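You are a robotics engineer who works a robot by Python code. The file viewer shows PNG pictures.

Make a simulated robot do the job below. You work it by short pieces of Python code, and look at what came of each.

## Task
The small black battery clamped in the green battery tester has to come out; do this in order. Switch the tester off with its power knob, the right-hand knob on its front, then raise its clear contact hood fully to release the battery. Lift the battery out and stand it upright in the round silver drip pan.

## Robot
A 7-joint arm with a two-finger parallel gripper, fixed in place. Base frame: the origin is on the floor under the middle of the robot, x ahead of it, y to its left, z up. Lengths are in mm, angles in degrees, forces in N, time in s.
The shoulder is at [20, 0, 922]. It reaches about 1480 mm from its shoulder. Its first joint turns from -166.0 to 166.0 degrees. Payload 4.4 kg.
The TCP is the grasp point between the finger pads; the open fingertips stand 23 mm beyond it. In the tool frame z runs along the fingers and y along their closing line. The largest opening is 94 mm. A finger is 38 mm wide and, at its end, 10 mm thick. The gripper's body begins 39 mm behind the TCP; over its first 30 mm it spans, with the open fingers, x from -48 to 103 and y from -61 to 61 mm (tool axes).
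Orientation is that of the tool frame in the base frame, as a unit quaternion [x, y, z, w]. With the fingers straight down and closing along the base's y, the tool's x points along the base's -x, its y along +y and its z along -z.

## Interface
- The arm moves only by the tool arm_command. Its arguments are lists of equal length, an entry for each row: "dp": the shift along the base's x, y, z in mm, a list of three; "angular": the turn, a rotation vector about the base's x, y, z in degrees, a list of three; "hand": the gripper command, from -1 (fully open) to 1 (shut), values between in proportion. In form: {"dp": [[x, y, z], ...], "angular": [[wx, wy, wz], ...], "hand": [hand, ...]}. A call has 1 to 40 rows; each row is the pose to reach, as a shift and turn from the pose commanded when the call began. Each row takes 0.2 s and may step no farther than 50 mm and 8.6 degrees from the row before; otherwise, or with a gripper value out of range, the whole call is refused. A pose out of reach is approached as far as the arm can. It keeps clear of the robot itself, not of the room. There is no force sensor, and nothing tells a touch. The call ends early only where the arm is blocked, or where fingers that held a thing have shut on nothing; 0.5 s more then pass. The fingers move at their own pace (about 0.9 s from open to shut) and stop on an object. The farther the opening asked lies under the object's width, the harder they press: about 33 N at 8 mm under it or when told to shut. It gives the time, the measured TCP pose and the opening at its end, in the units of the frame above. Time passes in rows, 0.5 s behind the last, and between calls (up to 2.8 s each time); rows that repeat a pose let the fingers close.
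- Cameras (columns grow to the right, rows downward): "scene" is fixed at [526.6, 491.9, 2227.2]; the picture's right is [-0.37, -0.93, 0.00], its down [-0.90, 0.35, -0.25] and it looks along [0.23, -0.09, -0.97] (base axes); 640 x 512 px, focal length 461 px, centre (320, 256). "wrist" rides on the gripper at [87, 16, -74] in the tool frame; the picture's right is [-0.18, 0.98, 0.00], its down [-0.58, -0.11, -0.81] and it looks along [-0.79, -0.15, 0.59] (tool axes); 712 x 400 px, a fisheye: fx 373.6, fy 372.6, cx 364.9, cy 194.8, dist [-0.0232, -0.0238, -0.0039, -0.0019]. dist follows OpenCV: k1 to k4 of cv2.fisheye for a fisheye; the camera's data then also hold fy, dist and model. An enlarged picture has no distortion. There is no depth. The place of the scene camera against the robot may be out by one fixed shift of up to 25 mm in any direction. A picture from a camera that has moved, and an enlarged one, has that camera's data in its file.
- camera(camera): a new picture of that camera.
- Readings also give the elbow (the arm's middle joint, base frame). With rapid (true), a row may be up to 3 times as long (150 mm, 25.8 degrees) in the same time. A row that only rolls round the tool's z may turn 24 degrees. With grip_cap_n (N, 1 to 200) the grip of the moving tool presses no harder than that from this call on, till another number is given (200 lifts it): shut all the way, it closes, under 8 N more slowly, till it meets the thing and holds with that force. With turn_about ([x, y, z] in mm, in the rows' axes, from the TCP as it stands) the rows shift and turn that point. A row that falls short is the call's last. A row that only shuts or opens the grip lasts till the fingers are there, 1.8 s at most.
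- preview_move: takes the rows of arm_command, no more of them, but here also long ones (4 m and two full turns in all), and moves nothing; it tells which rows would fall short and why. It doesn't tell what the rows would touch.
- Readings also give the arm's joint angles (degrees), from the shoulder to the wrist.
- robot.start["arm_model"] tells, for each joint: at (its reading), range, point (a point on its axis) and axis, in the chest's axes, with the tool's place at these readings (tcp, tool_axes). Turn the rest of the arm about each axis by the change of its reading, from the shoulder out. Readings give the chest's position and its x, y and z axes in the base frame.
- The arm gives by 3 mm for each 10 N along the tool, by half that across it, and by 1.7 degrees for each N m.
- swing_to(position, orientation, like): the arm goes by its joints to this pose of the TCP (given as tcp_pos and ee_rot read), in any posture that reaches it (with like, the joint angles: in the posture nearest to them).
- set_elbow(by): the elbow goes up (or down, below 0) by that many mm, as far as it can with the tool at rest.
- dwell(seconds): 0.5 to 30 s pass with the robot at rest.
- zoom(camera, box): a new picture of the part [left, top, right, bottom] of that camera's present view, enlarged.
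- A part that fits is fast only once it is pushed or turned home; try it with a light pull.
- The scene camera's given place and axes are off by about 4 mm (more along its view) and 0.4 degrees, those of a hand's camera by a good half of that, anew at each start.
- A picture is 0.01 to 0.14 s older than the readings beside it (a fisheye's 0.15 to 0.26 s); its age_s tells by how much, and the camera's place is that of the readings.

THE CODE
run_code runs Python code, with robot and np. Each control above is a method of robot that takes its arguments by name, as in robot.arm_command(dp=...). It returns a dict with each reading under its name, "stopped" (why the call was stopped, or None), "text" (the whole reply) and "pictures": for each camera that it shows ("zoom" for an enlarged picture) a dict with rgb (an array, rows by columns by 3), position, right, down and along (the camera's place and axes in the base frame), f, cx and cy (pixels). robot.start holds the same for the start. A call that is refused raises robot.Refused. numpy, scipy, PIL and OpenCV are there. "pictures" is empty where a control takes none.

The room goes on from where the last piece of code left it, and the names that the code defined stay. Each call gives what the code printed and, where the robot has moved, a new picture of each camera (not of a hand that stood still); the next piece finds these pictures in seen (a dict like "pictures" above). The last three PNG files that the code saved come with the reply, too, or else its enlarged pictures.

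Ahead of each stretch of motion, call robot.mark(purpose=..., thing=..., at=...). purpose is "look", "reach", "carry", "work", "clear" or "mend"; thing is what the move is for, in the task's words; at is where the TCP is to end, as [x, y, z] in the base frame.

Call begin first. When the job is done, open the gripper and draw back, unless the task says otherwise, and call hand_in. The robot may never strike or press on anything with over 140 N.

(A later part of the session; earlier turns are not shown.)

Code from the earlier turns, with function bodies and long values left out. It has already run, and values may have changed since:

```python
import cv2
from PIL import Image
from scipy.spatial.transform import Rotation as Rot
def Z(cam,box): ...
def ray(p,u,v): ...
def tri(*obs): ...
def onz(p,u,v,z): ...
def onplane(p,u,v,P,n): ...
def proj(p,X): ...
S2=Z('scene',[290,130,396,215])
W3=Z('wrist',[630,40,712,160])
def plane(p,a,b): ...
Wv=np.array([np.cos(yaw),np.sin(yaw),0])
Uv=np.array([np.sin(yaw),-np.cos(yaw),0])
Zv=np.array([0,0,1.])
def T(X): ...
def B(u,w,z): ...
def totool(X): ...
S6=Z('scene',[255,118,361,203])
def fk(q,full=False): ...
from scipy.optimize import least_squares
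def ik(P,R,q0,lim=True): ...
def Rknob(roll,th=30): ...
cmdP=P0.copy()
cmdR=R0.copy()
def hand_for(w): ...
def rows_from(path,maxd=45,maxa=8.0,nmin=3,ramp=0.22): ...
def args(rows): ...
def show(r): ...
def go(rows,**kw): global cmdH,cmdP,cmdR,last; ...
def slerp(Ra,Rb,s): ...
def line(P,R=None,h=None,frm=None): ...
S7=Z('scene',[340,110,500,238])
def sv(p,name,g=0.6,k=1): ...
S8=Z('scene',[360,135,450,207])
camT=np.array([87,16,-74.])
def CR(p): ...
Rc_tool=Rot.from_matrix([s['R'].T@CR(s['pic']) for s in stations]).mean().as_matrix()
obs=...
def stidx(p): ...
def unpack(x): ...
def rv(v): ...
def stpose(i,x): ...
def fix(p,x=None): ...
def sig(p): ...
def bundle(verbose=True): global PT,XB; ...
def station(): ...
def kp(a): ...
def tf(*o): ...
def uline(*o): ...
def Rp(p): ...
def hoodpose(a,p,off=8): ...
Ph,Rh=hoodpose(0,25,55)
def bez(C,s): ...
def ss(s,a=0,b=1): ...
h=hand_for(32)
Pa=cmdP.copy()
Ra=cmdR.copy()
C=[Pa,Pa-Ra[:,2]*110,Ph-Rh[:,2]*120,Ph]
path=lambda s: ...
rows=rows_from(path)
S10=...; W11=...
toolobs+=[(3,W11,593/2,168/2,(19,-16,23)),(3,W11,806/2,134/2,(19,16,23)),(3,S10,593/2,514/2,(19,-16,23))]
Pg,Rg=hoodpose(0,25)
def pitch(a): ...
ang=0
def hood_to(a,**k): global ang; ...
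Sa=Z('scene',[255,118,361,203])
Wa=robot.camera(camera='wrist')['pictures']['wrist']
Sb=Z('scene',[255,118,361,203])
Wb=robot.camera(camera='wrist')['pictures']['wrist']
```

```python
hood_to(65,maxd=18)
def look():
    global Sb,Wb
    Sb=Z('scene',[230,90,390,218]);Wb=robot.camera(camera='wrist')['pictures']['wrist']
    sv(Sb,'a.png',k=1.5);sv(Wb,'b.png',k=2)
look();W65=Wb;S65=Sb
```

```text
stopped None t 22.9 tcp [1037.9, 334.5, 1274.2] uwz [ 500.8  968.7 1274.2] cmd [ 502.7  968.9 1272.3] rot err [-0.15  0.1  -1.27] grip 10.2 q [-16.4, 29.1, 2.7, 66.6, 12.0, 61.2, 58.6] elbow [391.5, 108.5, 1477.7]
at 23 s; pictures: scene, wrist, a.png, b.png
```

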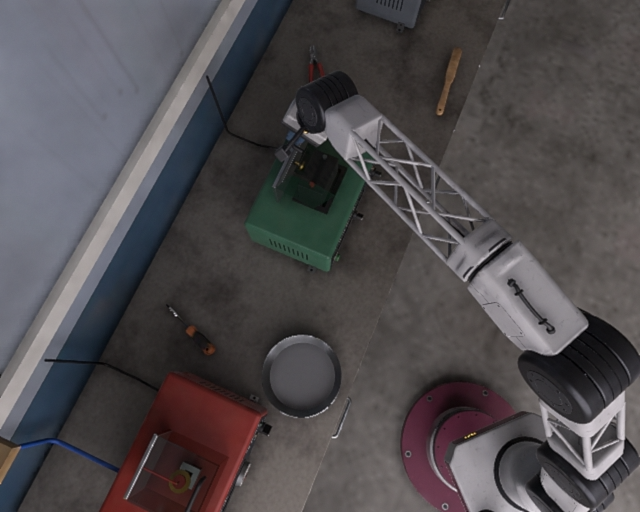

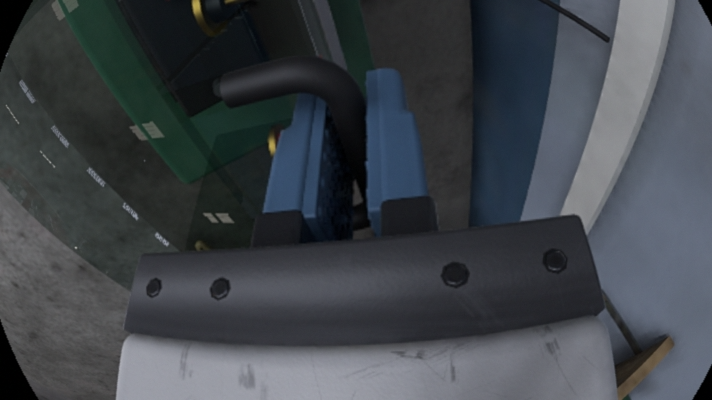

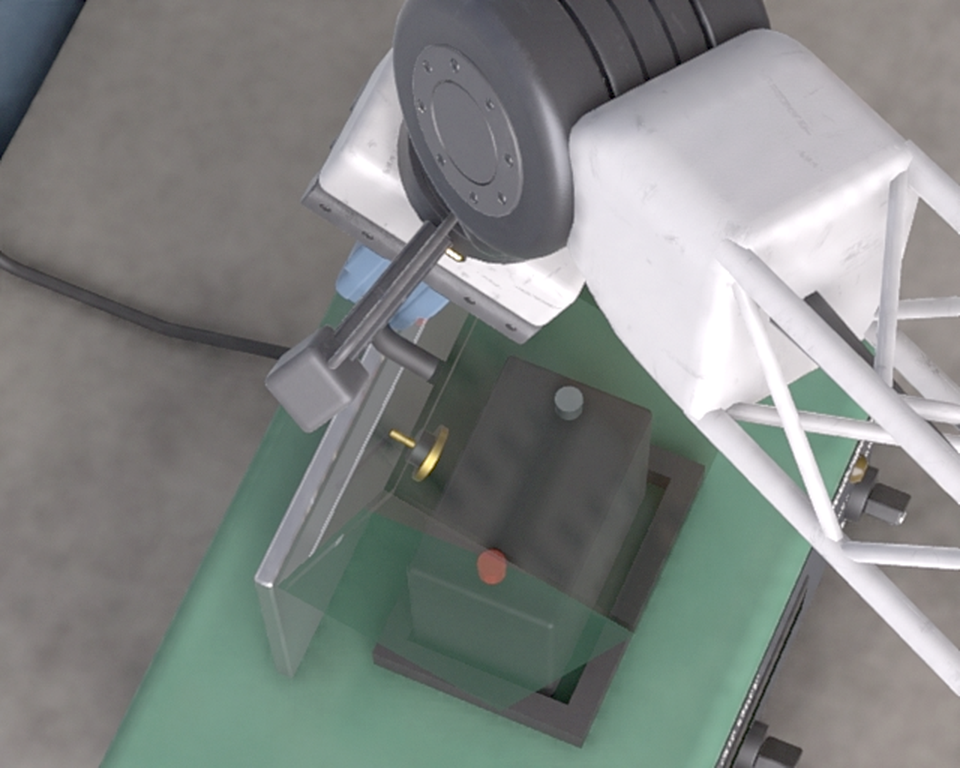

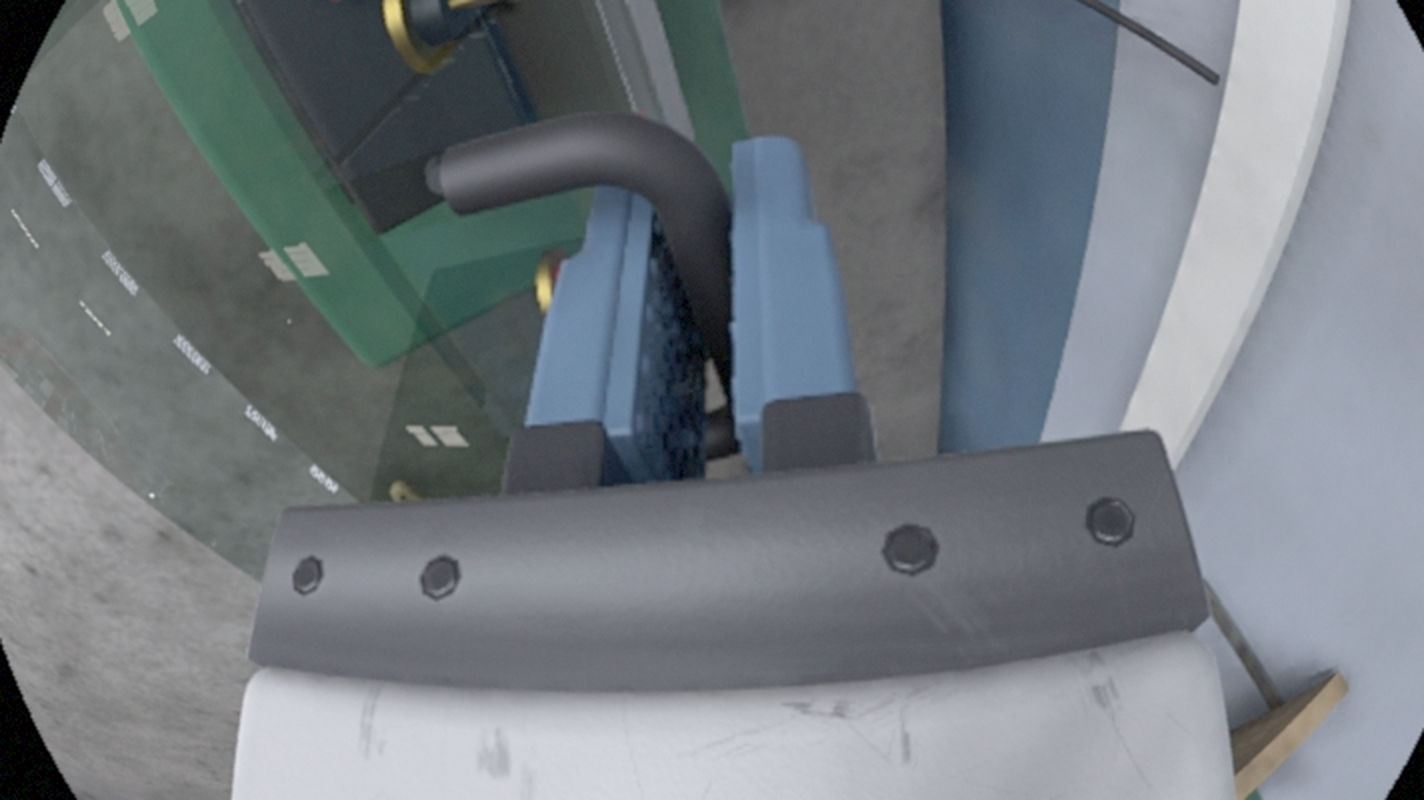

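```python
def lag():
    t=hoodpose(ang+1,pitch(ang),0)[0]-hoodpose(ang,pitch(ang),0)[0];t/=np.linalg.norm(t)
    w=robot.camera(camera='wrist')['pictures']['wrist']
    e=[(cmdP-np.array(last['tcp_pos']))@t,(cmdP+cmdR@camT-w['position'])@t,(cmdP-fk(last['joint angles'])[0])@t]
    print('  ang',ang,'lag',np.round(e,1),'grip',last['grip_width'],'rot uwz',T(np.degrees(Rot.from_matrix(Rot.from_quat(last['ee_rot']).as_matrix()@cmdR.T).as_rotvec())));return np.mean(e[:2])
lag()
hood_to(86,maxd=12);lag();look()
```

```text
ang 65 lag [-0.1 -1.2  0.8] grip 10.2 rot uwz [-0.2 -0.  -1.3]
stopped None t 24.9 tcp [1075.7, 371.7, 1274.1] uwz [ 501.4 1021.7 1274.1] cmd [ 502.7 1022.9 1272.4] rot err [-0.2  -0.19 -1.05] grip 10.2 q [-18.8, 39.9, -1.1, 52.6, 4.0, 79.5, 64.2] elbow [462.0, 149.6, 1412.8]
  ang 86 lag [ 1.5 -1.5  0.6] grip 10.2 rot uwz [-0.  -0.3 -1. ]
at 25 s; pictures: scene, wrist, a.png, b.png
```

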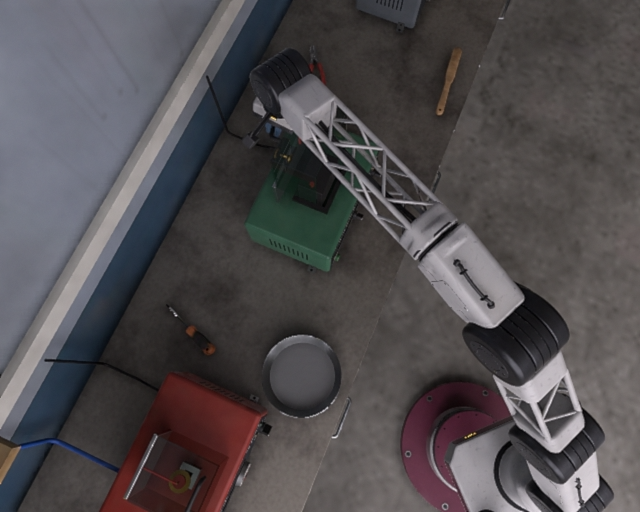

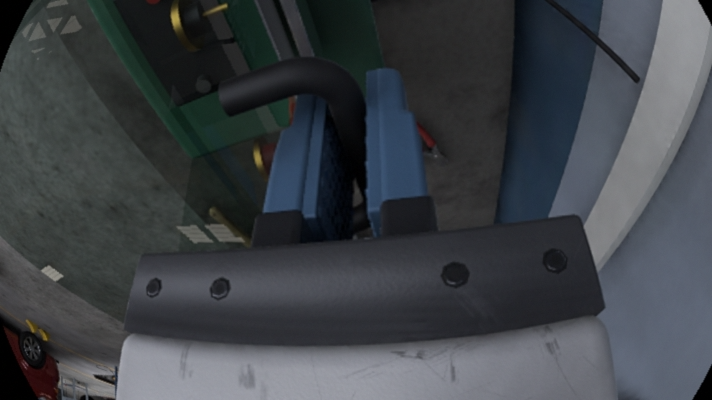

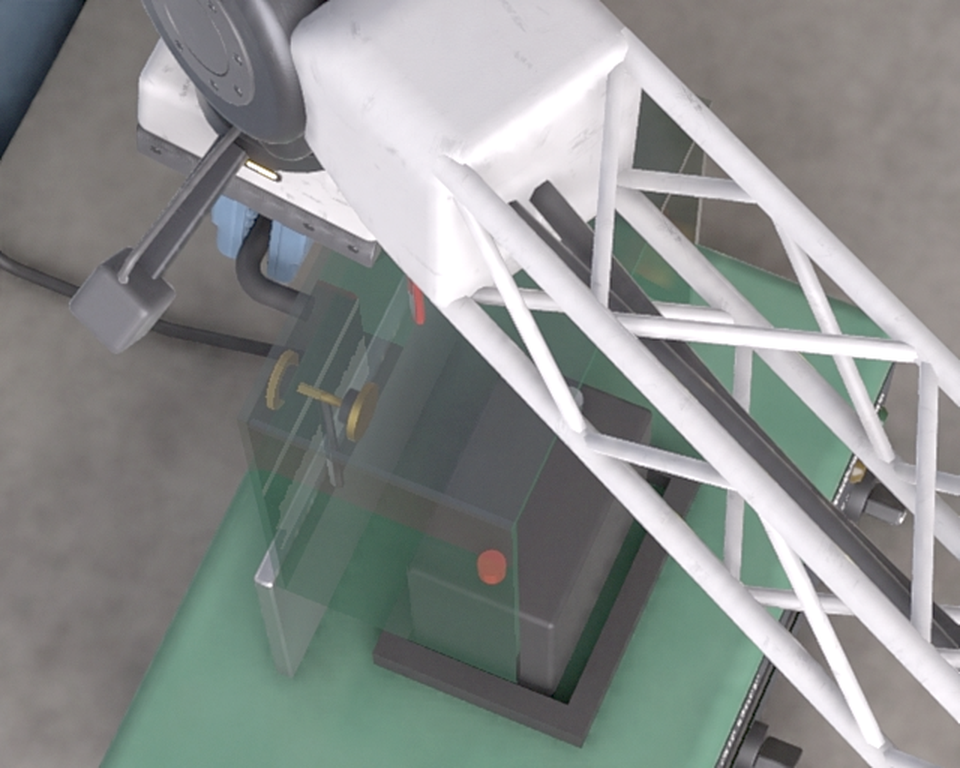

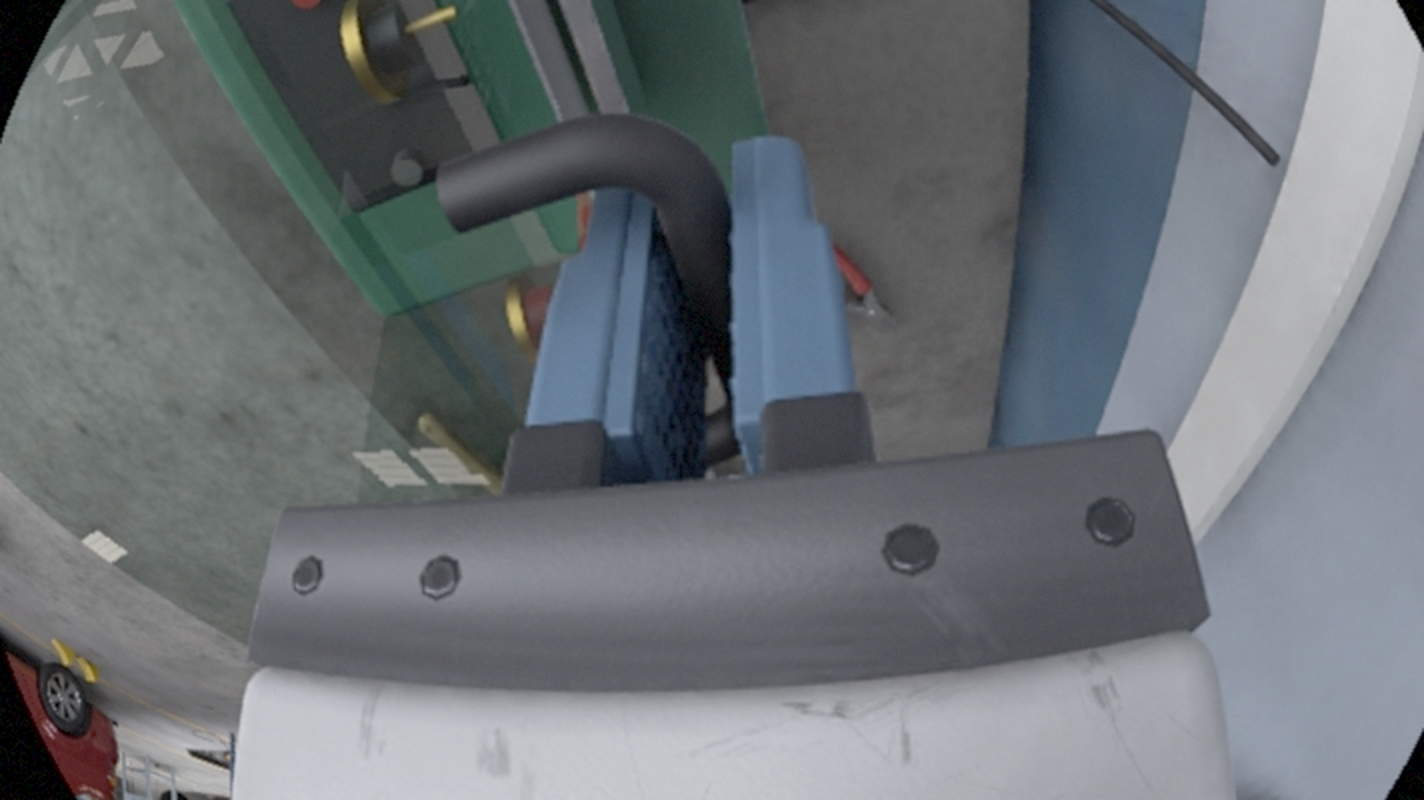

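```python
W86=Wb
for a in (91,96,101,106):
    hood_to(a,nmin=2,maxd=20)
    l=lag()
    if last['stopped'] or l>2.5 or last['grip_width']>11.2:break
look()
```

```text
stopped None t 25.6 tcp [1085.5, 381.3, 1269.9] uwz [ 501.6 1035.4 1269.9] cmd [ 502.7 1035.5 1269.6] rot err [-0.   -0.24 -1.35] grip 10.1 q [-19.3, 42.8, -2.0, 48.9, 2.7, 83.9, 65.2] elbow [480.1, 158.2, 1394.6]
  ang 91 lag [ 0.1 -0.   0.6] grip 10.1 rot uwz [ 0.2 -0.2 -1.4]
stopped None t 26.4 tcp [1092.4, 388.7, 1266.5] uwz [ 501.2 1045.6 1266.5] cmd [ 502.7 1047.8 1265.7] rot err [-0.4  -0.19 -1.16] grip 10.1 q [-19.7, 45.9, -3.0, 45.0, 1.0, 88.8, 65.7] elbow [499.4, 172.1, 1375.6]
  ang 96 lag [2.4 0.2 3.1] grip 10.1 rot uwz [-0.1 -0.4 -1.2]
stopped None t 28.0 tcp [1097.8, 392.3, 1266.3] uwz [ 502.5 1051.9 1266.3] cmd [ 502.7 1059.7 1260.7] rot err [-0.63  0.54 -1.1 ] grip 24.2 q [-20.1, 49.3, -4.2, 40.5, -0.3, 94.7, 66.0] elbow [517.2, 183.6, 1343.4]
  ang 101 lag [9.4 6.3 8.4] grip 24.2 rot uwz [-0.8 -0.1 -1.1]
at 28 s; pictures: scene, wrist, a.png, b.png
```

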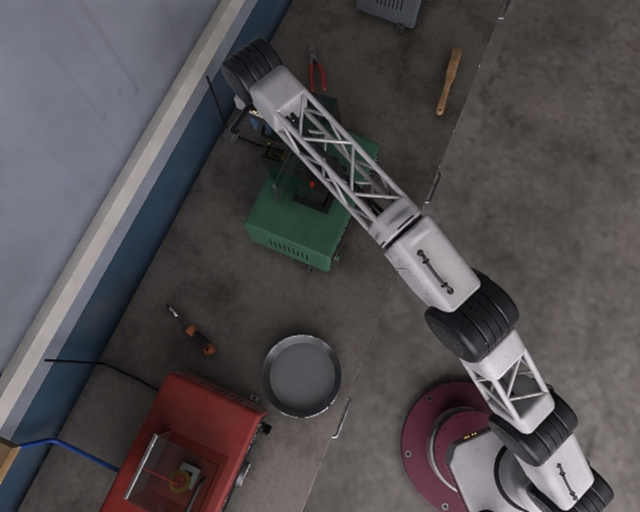

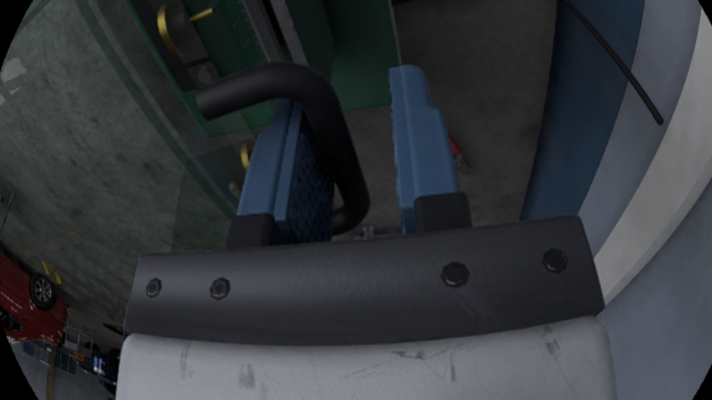

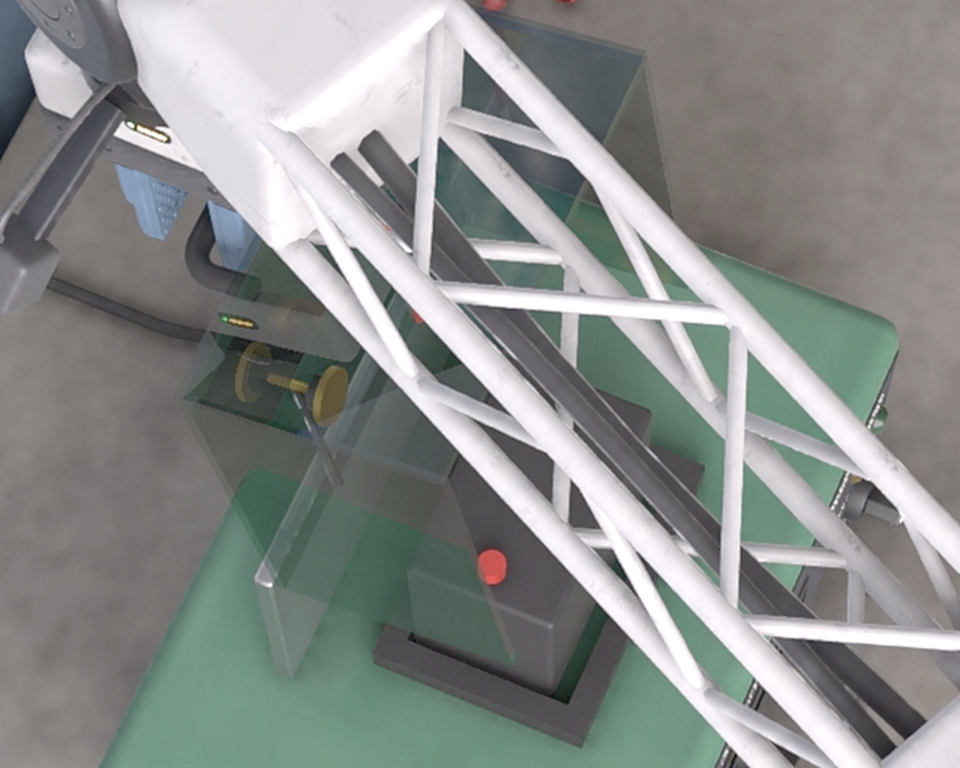

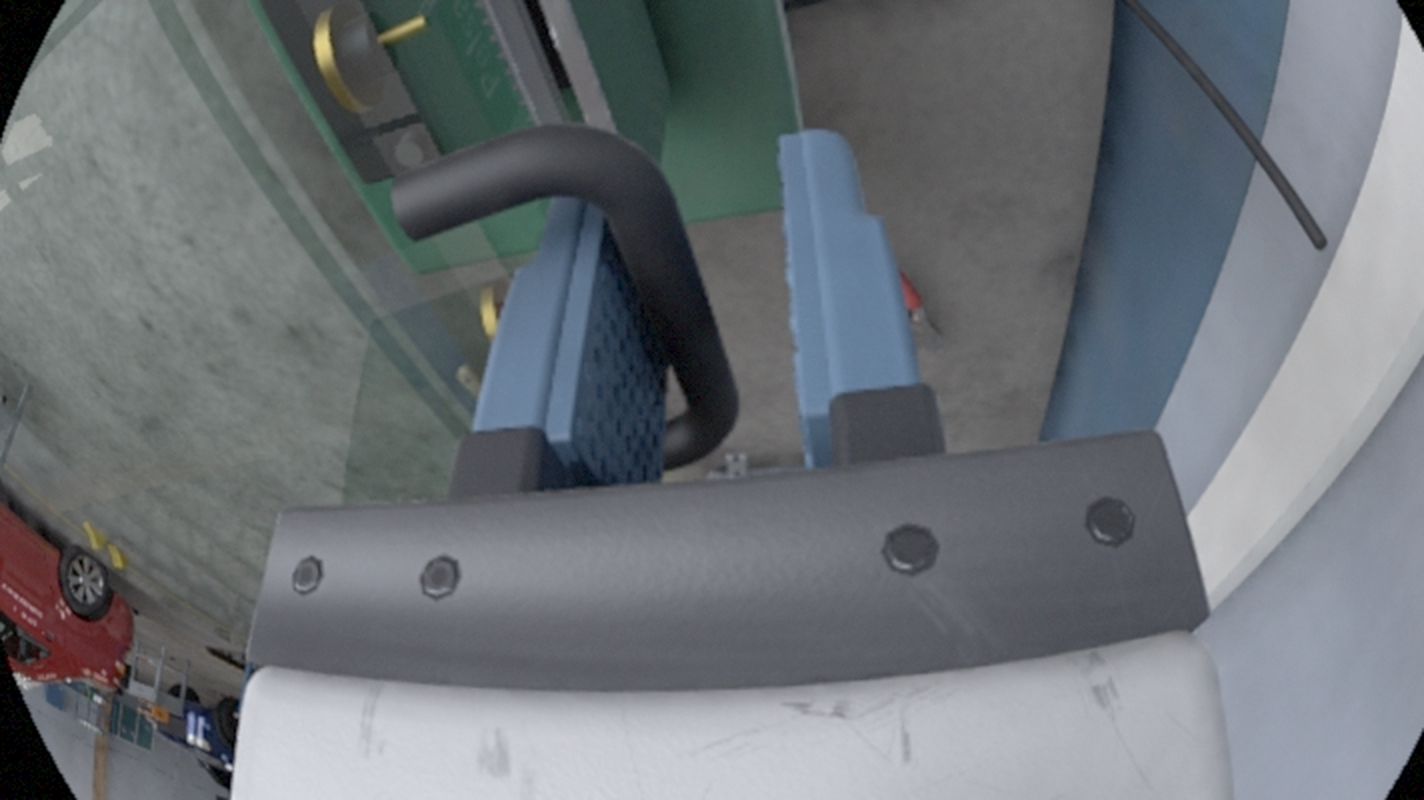

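```python
print(last['text'])
S101=Sb;W101=Wb
Pr_,Rr_=hoodpose(95.8,pitch(101))
robot.mark(purpose='clear',thing='clear contact hood',at=Pr_.tolist())
go([(Pr_,Rr_,hand_for(24))])
look();S95=Sb;W95=Wb
sv(dict(rgb=np.hstack([S101['rgb'][:,:400],S95['rgb'][:,:400]])),'a.png',k=1.8)
```

```text
time_s: 28.0
tcp_pos: [1097.8, 392.3, 1266.3]
ee_rot: [0.39, 0.921, -0.004, -0.001]
grip_width: 24.2
joint angles: [-20.1, 49.3, -4.2, 40.5, -0.3, 94.7, 66.0]
elbow: [517.2, 183.6, 1343.4]
joints allow a turn about the tool's z of: [100.0, -230.0]
chest position: [-0.8, -0.6, 922.5]
chest axes: [[1.0, 0.0, 0.0003], [0.0, 1.0, 0.0002], [-0.0003, -0.0002, 1.0]]
stopped None t 29.6 tcp [1095.4, 388.4, 1264.3] uwz [ 503.6 1047.5 1264.3] cmd [ 502.7 1047.7 1265.9] rot err [ 0.06  0.12 -0.02] grip 23.9 q [-19.8, 48.1, -3.7, 42.1, 0.3, 93.3, 64.7] elbow [508.1, 177.0, 1354.0]
at 30 s; pictures: scene, wrist, b.png, a.png
```

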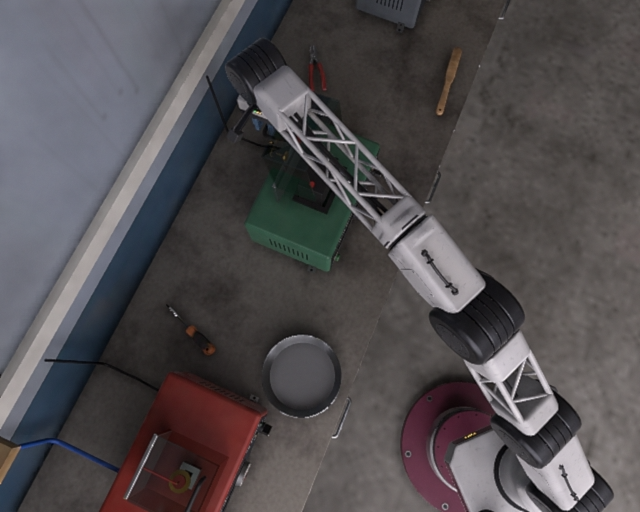

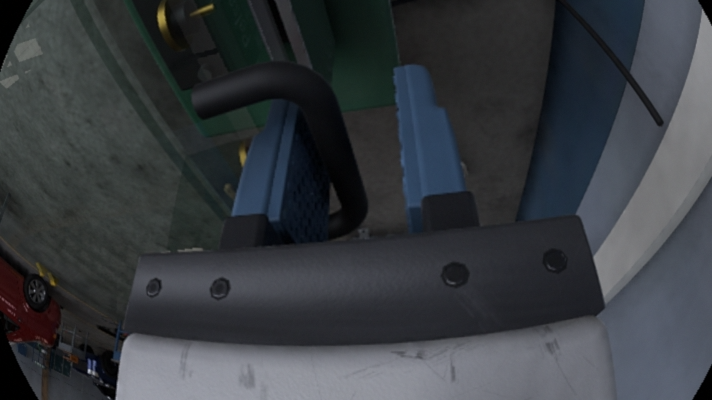

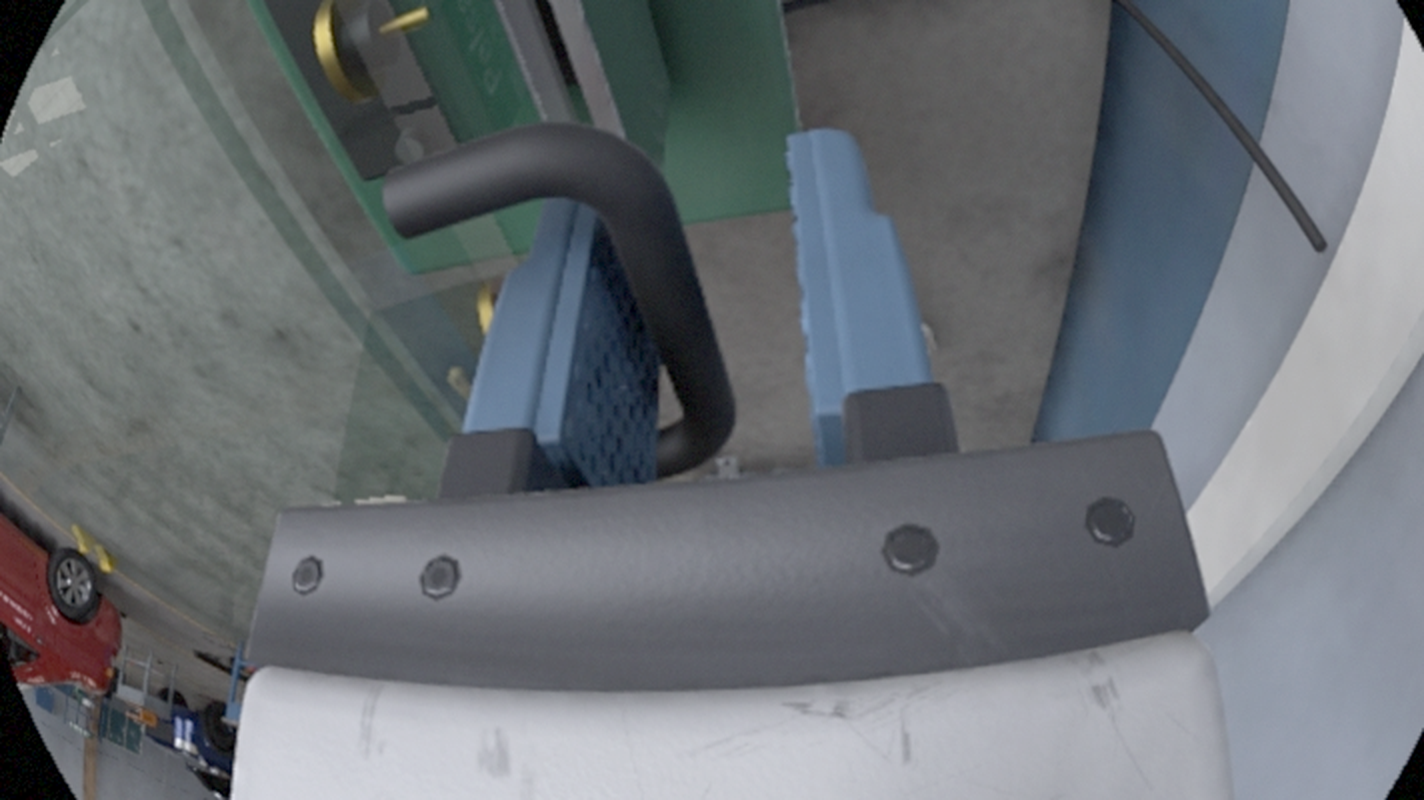

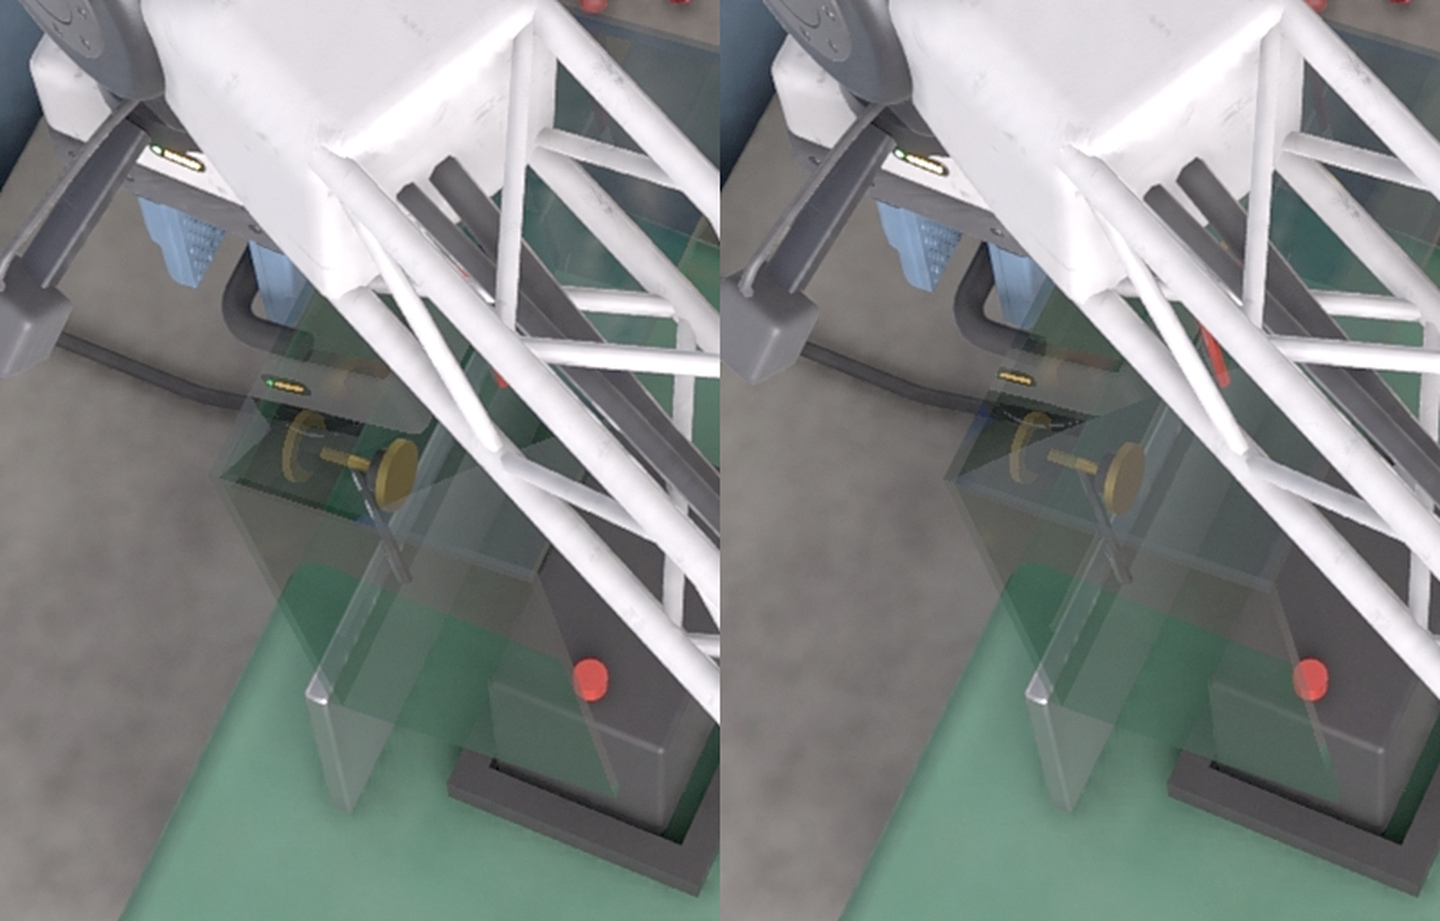

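```python
W12=station()
W13=Z('wrist',[230,40,430,250]);sv(W13,'a.png',g=0.5,k=1.4)
S11=Z('scene',[240,105,290,145]);sv(S11,'b.png')
bundle(False)
P,R=stpose(4,XB)
for uv in [(688,250),(704,300),(625,260),(643,310)]:
    o,d=ray(fix(W95),uv[0]/2,uv[1]/2);o=R.T@(o-P);d=R.T@d
    print(uv,[(o+d*(z-o[2])/d[2]).round(1) for z in (4,7,10)])
print('bar',uline((W95,664/2,280/2),(S95,(975-720)/1.8,275/1.8)))
print('grey term',tf((W95,410/2,149/2),(S65,568/1.5,399/1.5)))
f65=fix(S65)
for z in (1095,1100,1105):print('batt',[T(onz(f65,u/1.5,v/1.5,z)) for u,v in [(511,356),(652,411),(553,625),(408,568)]])
print('holder',[T(onz(f65,u/1.5,v/1.5,1030)) for u,v in [(705,465),(584,738),(374,650),(567,702),(670,480)]])
print('hood',[T(onplane(fix(S95),(u-720)/1.8,v/1.8,B(407,0,0),Uv)) for u,v in [(944,478),(1272,592),(1341,803),(1052,703),(1036,699),(1068,813)]])
print('holder corner',[T(onplane(f65,u/1.5,v/1.5,onz(f65,584/1.5,738/1.5,1030),Uv)) for u,v in [(374,650),(375,664),(584,734),(583,747)]])
```

```text
cost 17.3 scene [-7.05 -6.09 -2.91 -0.09 -0.04  0.02] wrist [-1.91  1.12  0.22 -0.06 -0.04 -0.23] b 1.17
[[-0.38  0.57  0.17 -0.06  0.03  0.  ]
 [-0.61 -1.66 -0.08 -0.08  0.03 -0.05]
 [-0.38  0.28  0.76 -0.04 -0.01 -0.13]
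 [ 0.45  1.34  0.79  0.05  0.09 -0.18]
 [ 0.09 -0.02 -0.88  0.01  0.07 -0.13]]
(688, 250) [array([15. , -1.6,  4. ]), array([12.2, -2.4,  7. ]), array([ 9.5, -3.1, 10. ])]
(704, 300) [array([ 4.3, -1.6,  4. ]), array([ 1.2, -2.3,  7. ]), array([-1.9, -3. , 10. ])]
(625, 260) [array([ 14.8, -11. ,   4. ]), array([ 12.1, -12.1,   7. ]), array([  9.4, -13.2,  10. ])]
(643, 310) [array([  3.9, -11.3,   4. ]), array([  0.8, -12.4,   7. ]), array([ -2.4, -13.5,  10. ])]
bar (array([1043.6, 1268.6]), array([-0., -0.]))
grey term (array([ 542.9,  919.3, 1113.7]), [0.0, 0.0])
batt [array([ 560.9,  954.6, 1095. ]), array([ 561.2,  886.1, 1095. ]), array([ 449.9,  886.2, 1095. ]), array([ 449.2,  955.3, 1095. ])]
batt [array([ 558.6,  953.5, 1100. ]), array([ 558.9,  885.3, 1100. ]), array([ 448.1,  885.5, 1100. ]), array([ 447.4,  954.2, 1100. ])]
batt [array([ 556.1,  952.4, 1105. ]), array([ 556.4,  884.6, 1105. ]), array([ 446.2,  884.7, 1105. ]), array([ 445.5,  953.1, 1105. ])]
holder [array([ 576.3,  862.6, 1030. ]), array([ 429.3,  861.5, 1030. ]), array([ 430.3,  967.2, 1030. ]), array([ 442.2,  875.5, 1030. ]), array([ 562.7,  874.8, 1030. ])]
hood [array([ 407. , 1016.9, 1285.8]), array([ 407. ,  905.7, 1298.8]), array([ 407. ,  884.1, 1145.9]), array([ 407. ,  995.9, 1128.7]), array([ 407. , 1002.4, 1126.2]), array([ 407. , 1000.3, 1016.2])]
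holder corner [array([ 429.3,  966.5, 1033. ]), array([ 429.3,  967.1, 1014.8]), array([ 429.3,  861.6, 1035.2]), array([ 429.3,  861.8, 1017.5])]
at 30 s; pictures: a.png, b.png
```

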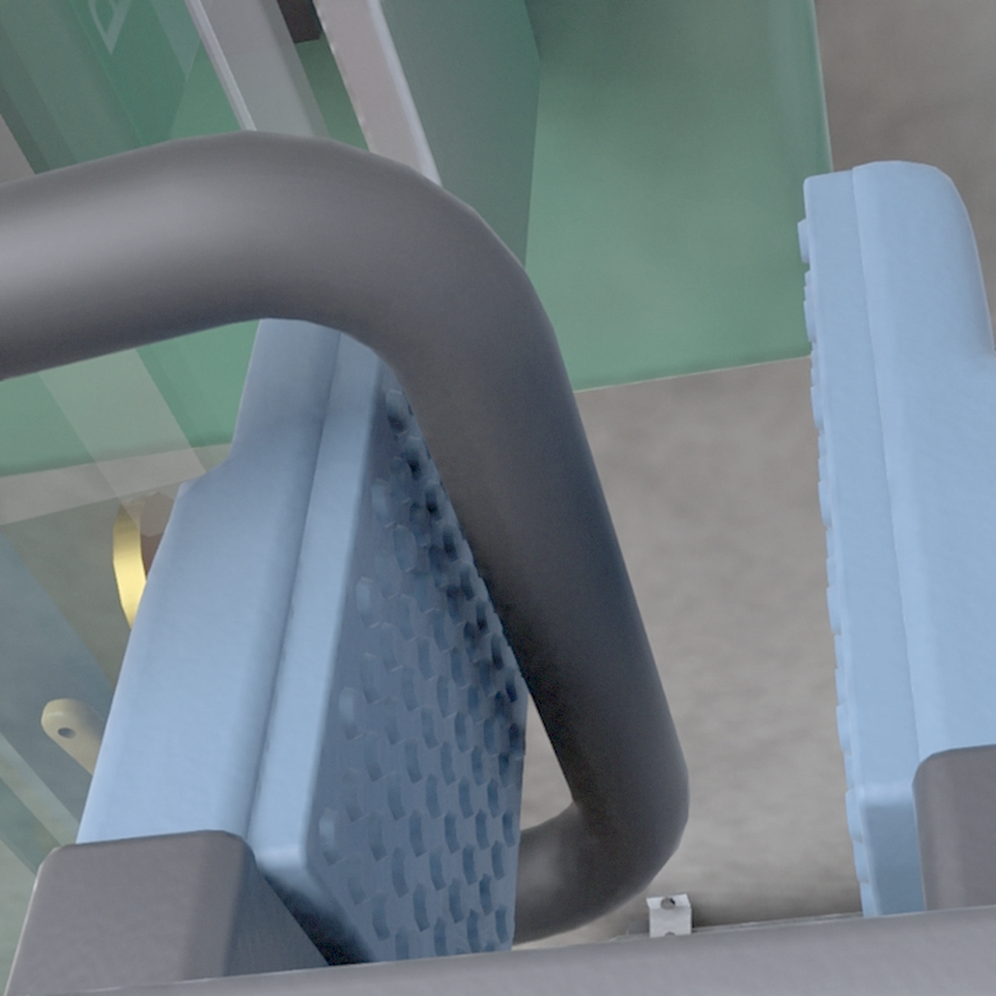

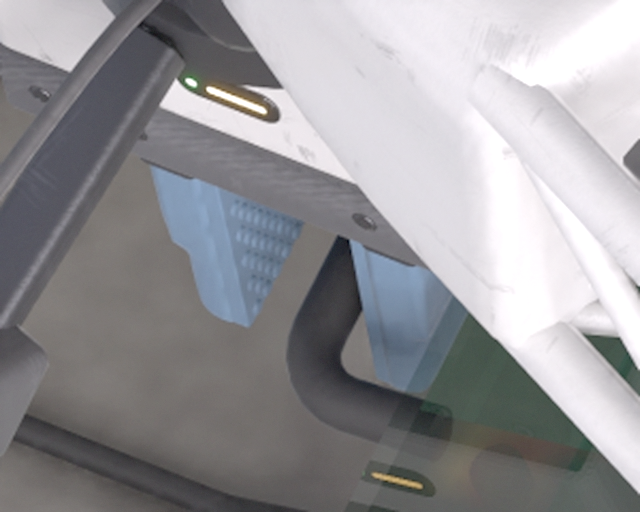

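```python
Pn=cmdP-6.5*Wv+2*Zv
robot.mark(purpose='clear',thing='clear contact hood',at=Pn.tolist())
go([(Pn,cmdR,hand_for(18)),(Pn+2*Zv,cmdR,hand_for(18))])
look();S96=Sb;W96=Wb
sv(dict(rgb=np.hstack([S95['rgb'][:,:400],S96['rgb'][:,:400]])),'a.png',k=1.8)
S12=Z('scene',[240,105,290,145]);sv(S12,'c.png')
```

```text
stopped None t 30.7 tcp [1090.2, 385.5, 1271.7] uwz [ 501.9 1041.7 1271.7] cmd [ 502.7 1041.2 1269.9] rot err [0.17 0.08 0.03] grip 16.8 q [-19.7, 47.1, -3.4, 43.2, 0.3, 92.9, 64.6] elbow [503.8, 174.0, 1364.2]
at 31 s; pictures: scene, wrist, b.png, a.png, c.png
```

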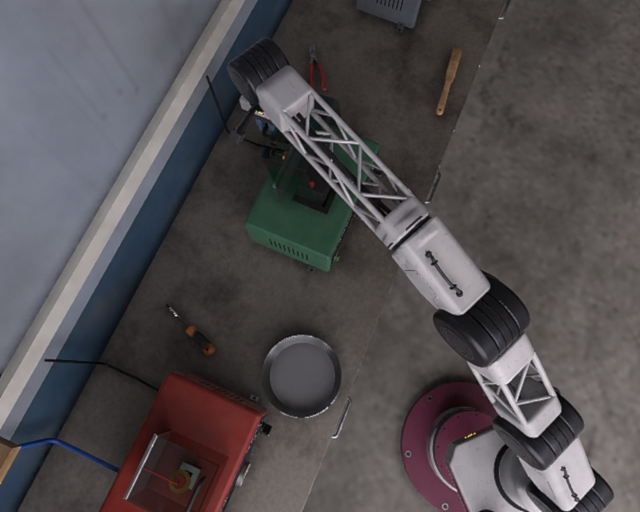

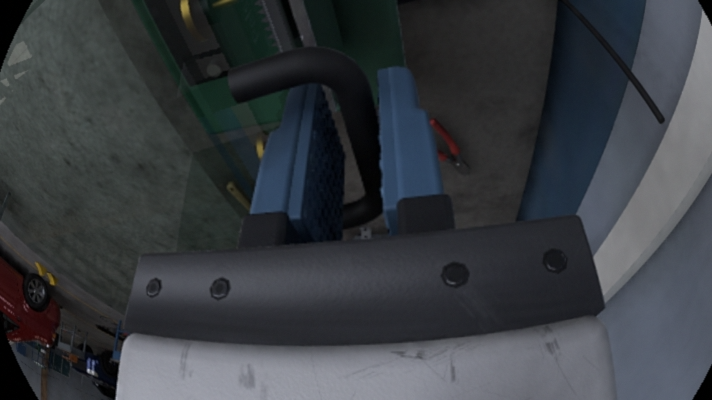

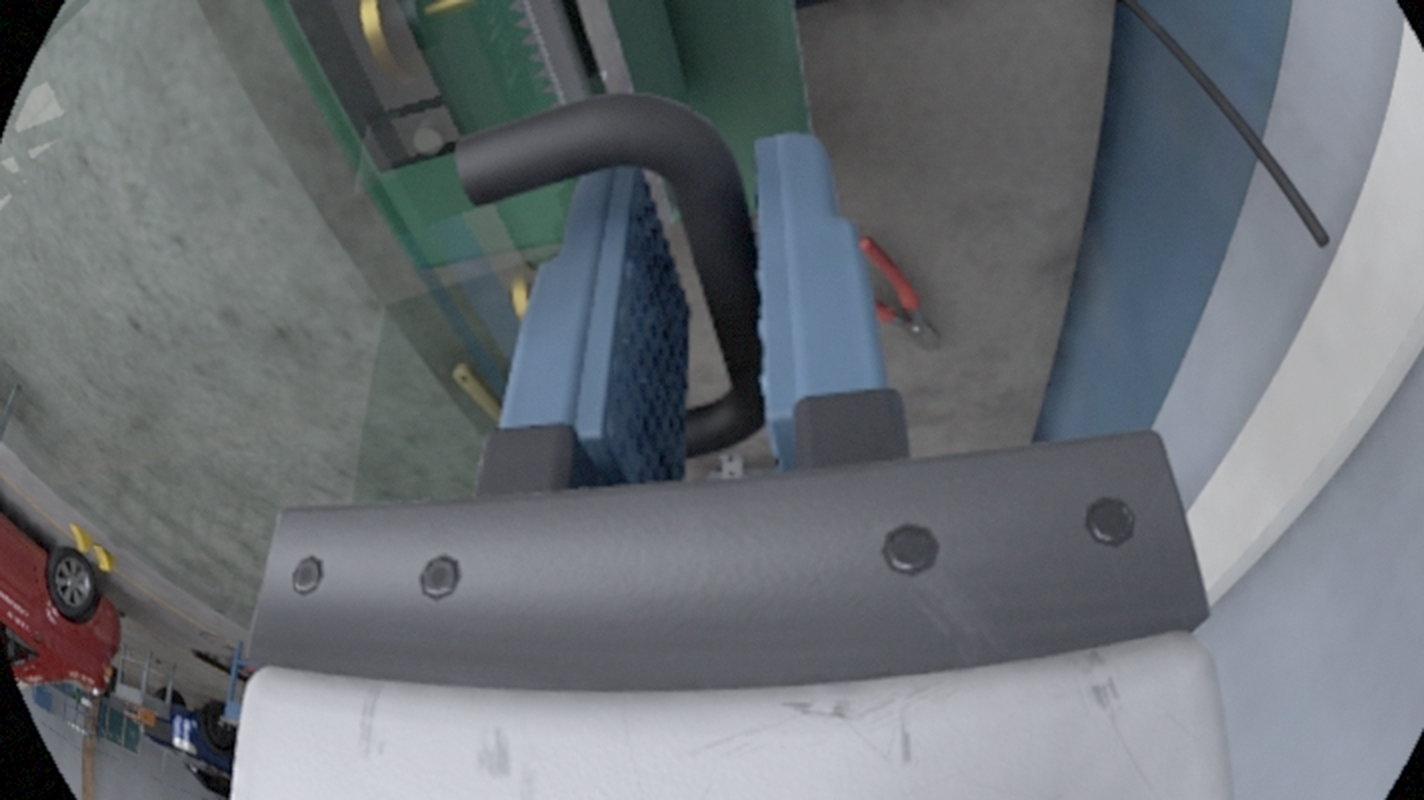

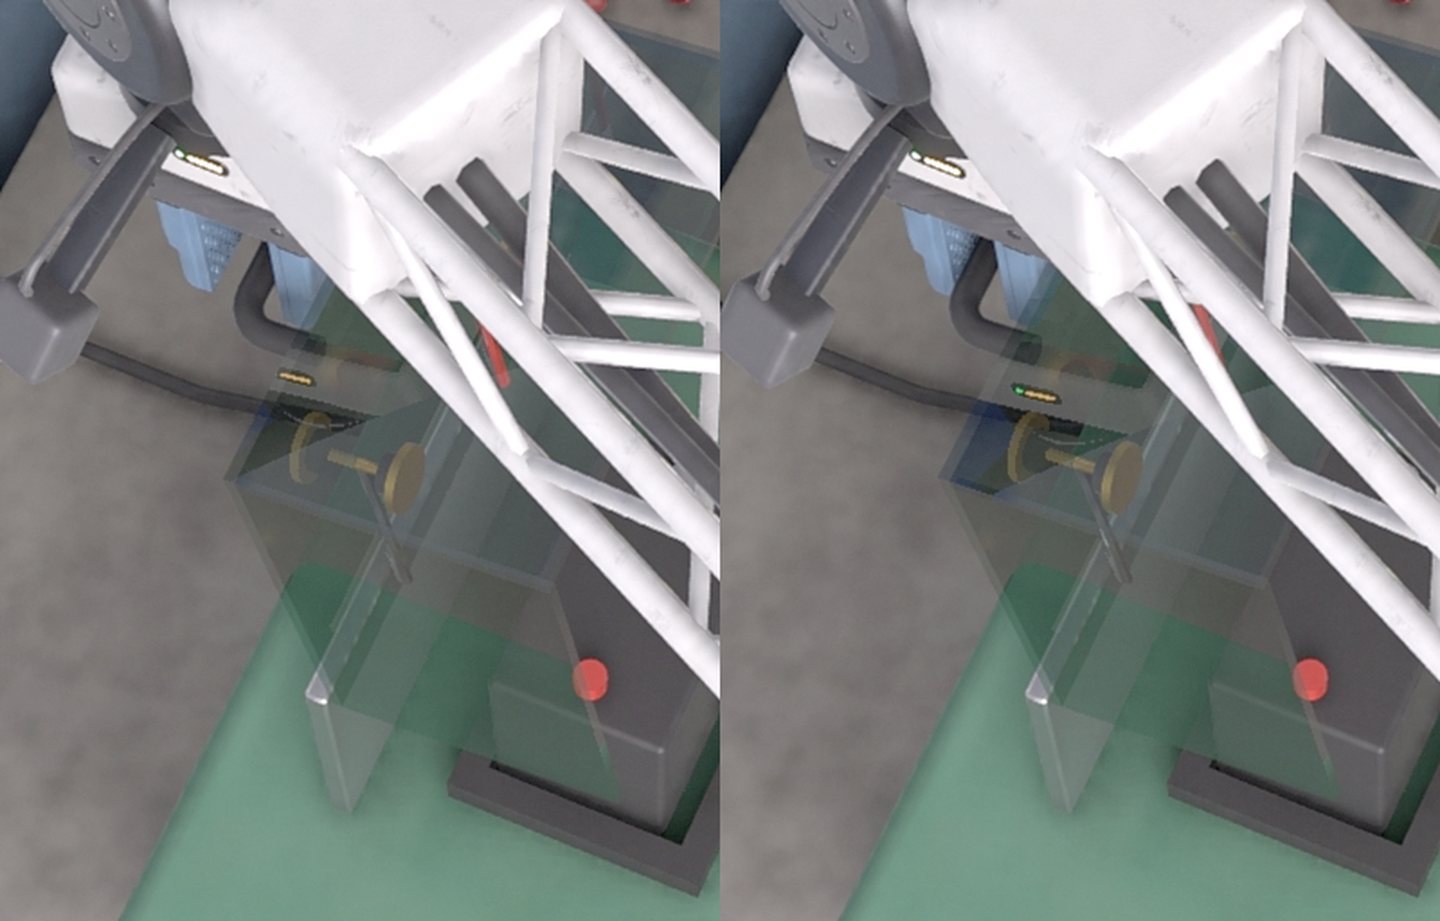

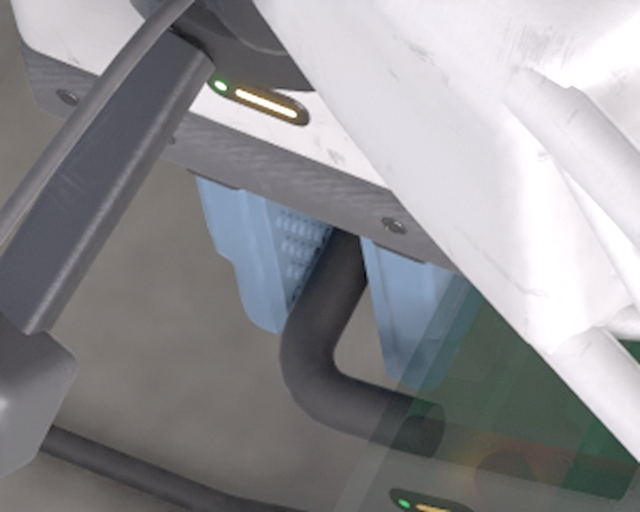

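```python
from scipy.spatial import ConvexHull
import itertools
def hull2(p,X):
    U=np.array([proj(p,x) for x in X]);return U[ConvexHull(U).vertices]
def boxpts(lo_,hi_):return np.array(list(itertools.product(*zip(lo_,hi_))),float)
def sd(H,uv):return cv2.pointPolygonTest(H.astype('float32').reshape(-1,1,2),(float(uv[0]),float(uv[1])),True)
def campts(a):return camT+XB[6:9]+boxpts((-a[0],-a[1],-a[2]),(a[0],a[1],a[3]))@Rc_tool.T
ob=[(3,S10,np.array([(751,742),(850,727),(868,790),(868,855),(773,870),(752,805)])/2),(1,S7,np.array([(322,86),(350,99),(333,127),(306,110)])),(1,S8,np.array([(803,38),(895,92)])/2)]
def f(a):
    r=[]
    for i,p,U in ob:
        P,R=stpose(i,XB);H=hull2(fix(p),P+campts(a)@R.T);r+=[sd(H,u) for u in U]
    return r
s=least_squares(f,[12,12,22,0.5],diff_step=1e-2);print(s.x.round(1),np.round(s.fun,1));CAM=campts(s.x);print(CAM.round(1))
def drum(P,R,q,r,L):
    _,_,J=fk(q,True);c=P-177*R[:,2];fa=J[5]-J[4];fa/=np.linalg.norm(fa);n=np.cross(fa,R[:,2]);n/=np.linalg.norm(n);m=np.cross(n,fa)
    t=np.linspace(0,2*np.pi,48)
    return np.array([c+sg*L*n+r*(np.cos(a)*fa+np.sin(a)*m) for sg in(-1,1) for a in t]),c,fa,n,m
def draw(p,sets,name,k=2,g=0.6):
    im=cv2.resize(np.clip((p['rgb']/255.)**g*290,0,255).astype('uint8'),None,fx=k,fy=k,interpolation=cv2.INTER_CUBIC);q=fix(p)
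    for X in sets:
        H=hull2(q,X) if len(X)>2 else np.array([proj(q,x) for x in X])
        cv2.polylines(im,[np.round(H*k).astype('int32')],True,(255,255,0),1)
    Image.fromarray(im).save(name)
BODY=[boxpts((-27,-50,-54),(27,50,-39)),boxpts((-28,-43,-89),(28,43,-54)),boxpts((-48,-25,-83),(-28,25,-48))]
for i,p,q,nm in ((1,S7,[6.9,29.7,17.5,90.1,86.7,64.3,95.5],'a.png'),(3,S10,[-7.7,3.7,26.9,89.0,88.9,33.4,-16.4],'b.png')):
    P,R=stpose(i,XB);D,c,fa,n,m=drum(P,R,q,45,50)
    blk=c+boxpts((-105,-36,-36),(-45,36,36))@np.array([fa,n,m])
    draw(p,[P+CAM@R.T,D,blk]+[P+b@R.T for b in BODY],nm)
sv(Z('scene',[255,150,345,222]),'c.png',k=2,g=0.55)
```

```text
[13.9 11.2 26.5 83.5] [ 4.5 -2.4 -3.  -0.6 -3.7 -2.5 -0.2  1.3  3.7 -2.4 -3.9  9.7]
[[115.1   8.6 -80.4]
 [ 28.1  -7.6 -15.3]
 [102.1   6.2 -98.5]
 [ 15.  -10.1 -33.3]
 [110.   35.9 -80.4]
 [ 23.   19.6 -15.3]
 [ 96.9  33.4 -98.5]
 [  9.9  17.1 -33.4]]
at 31 s; pictures: a.png, b.png, c.png
```

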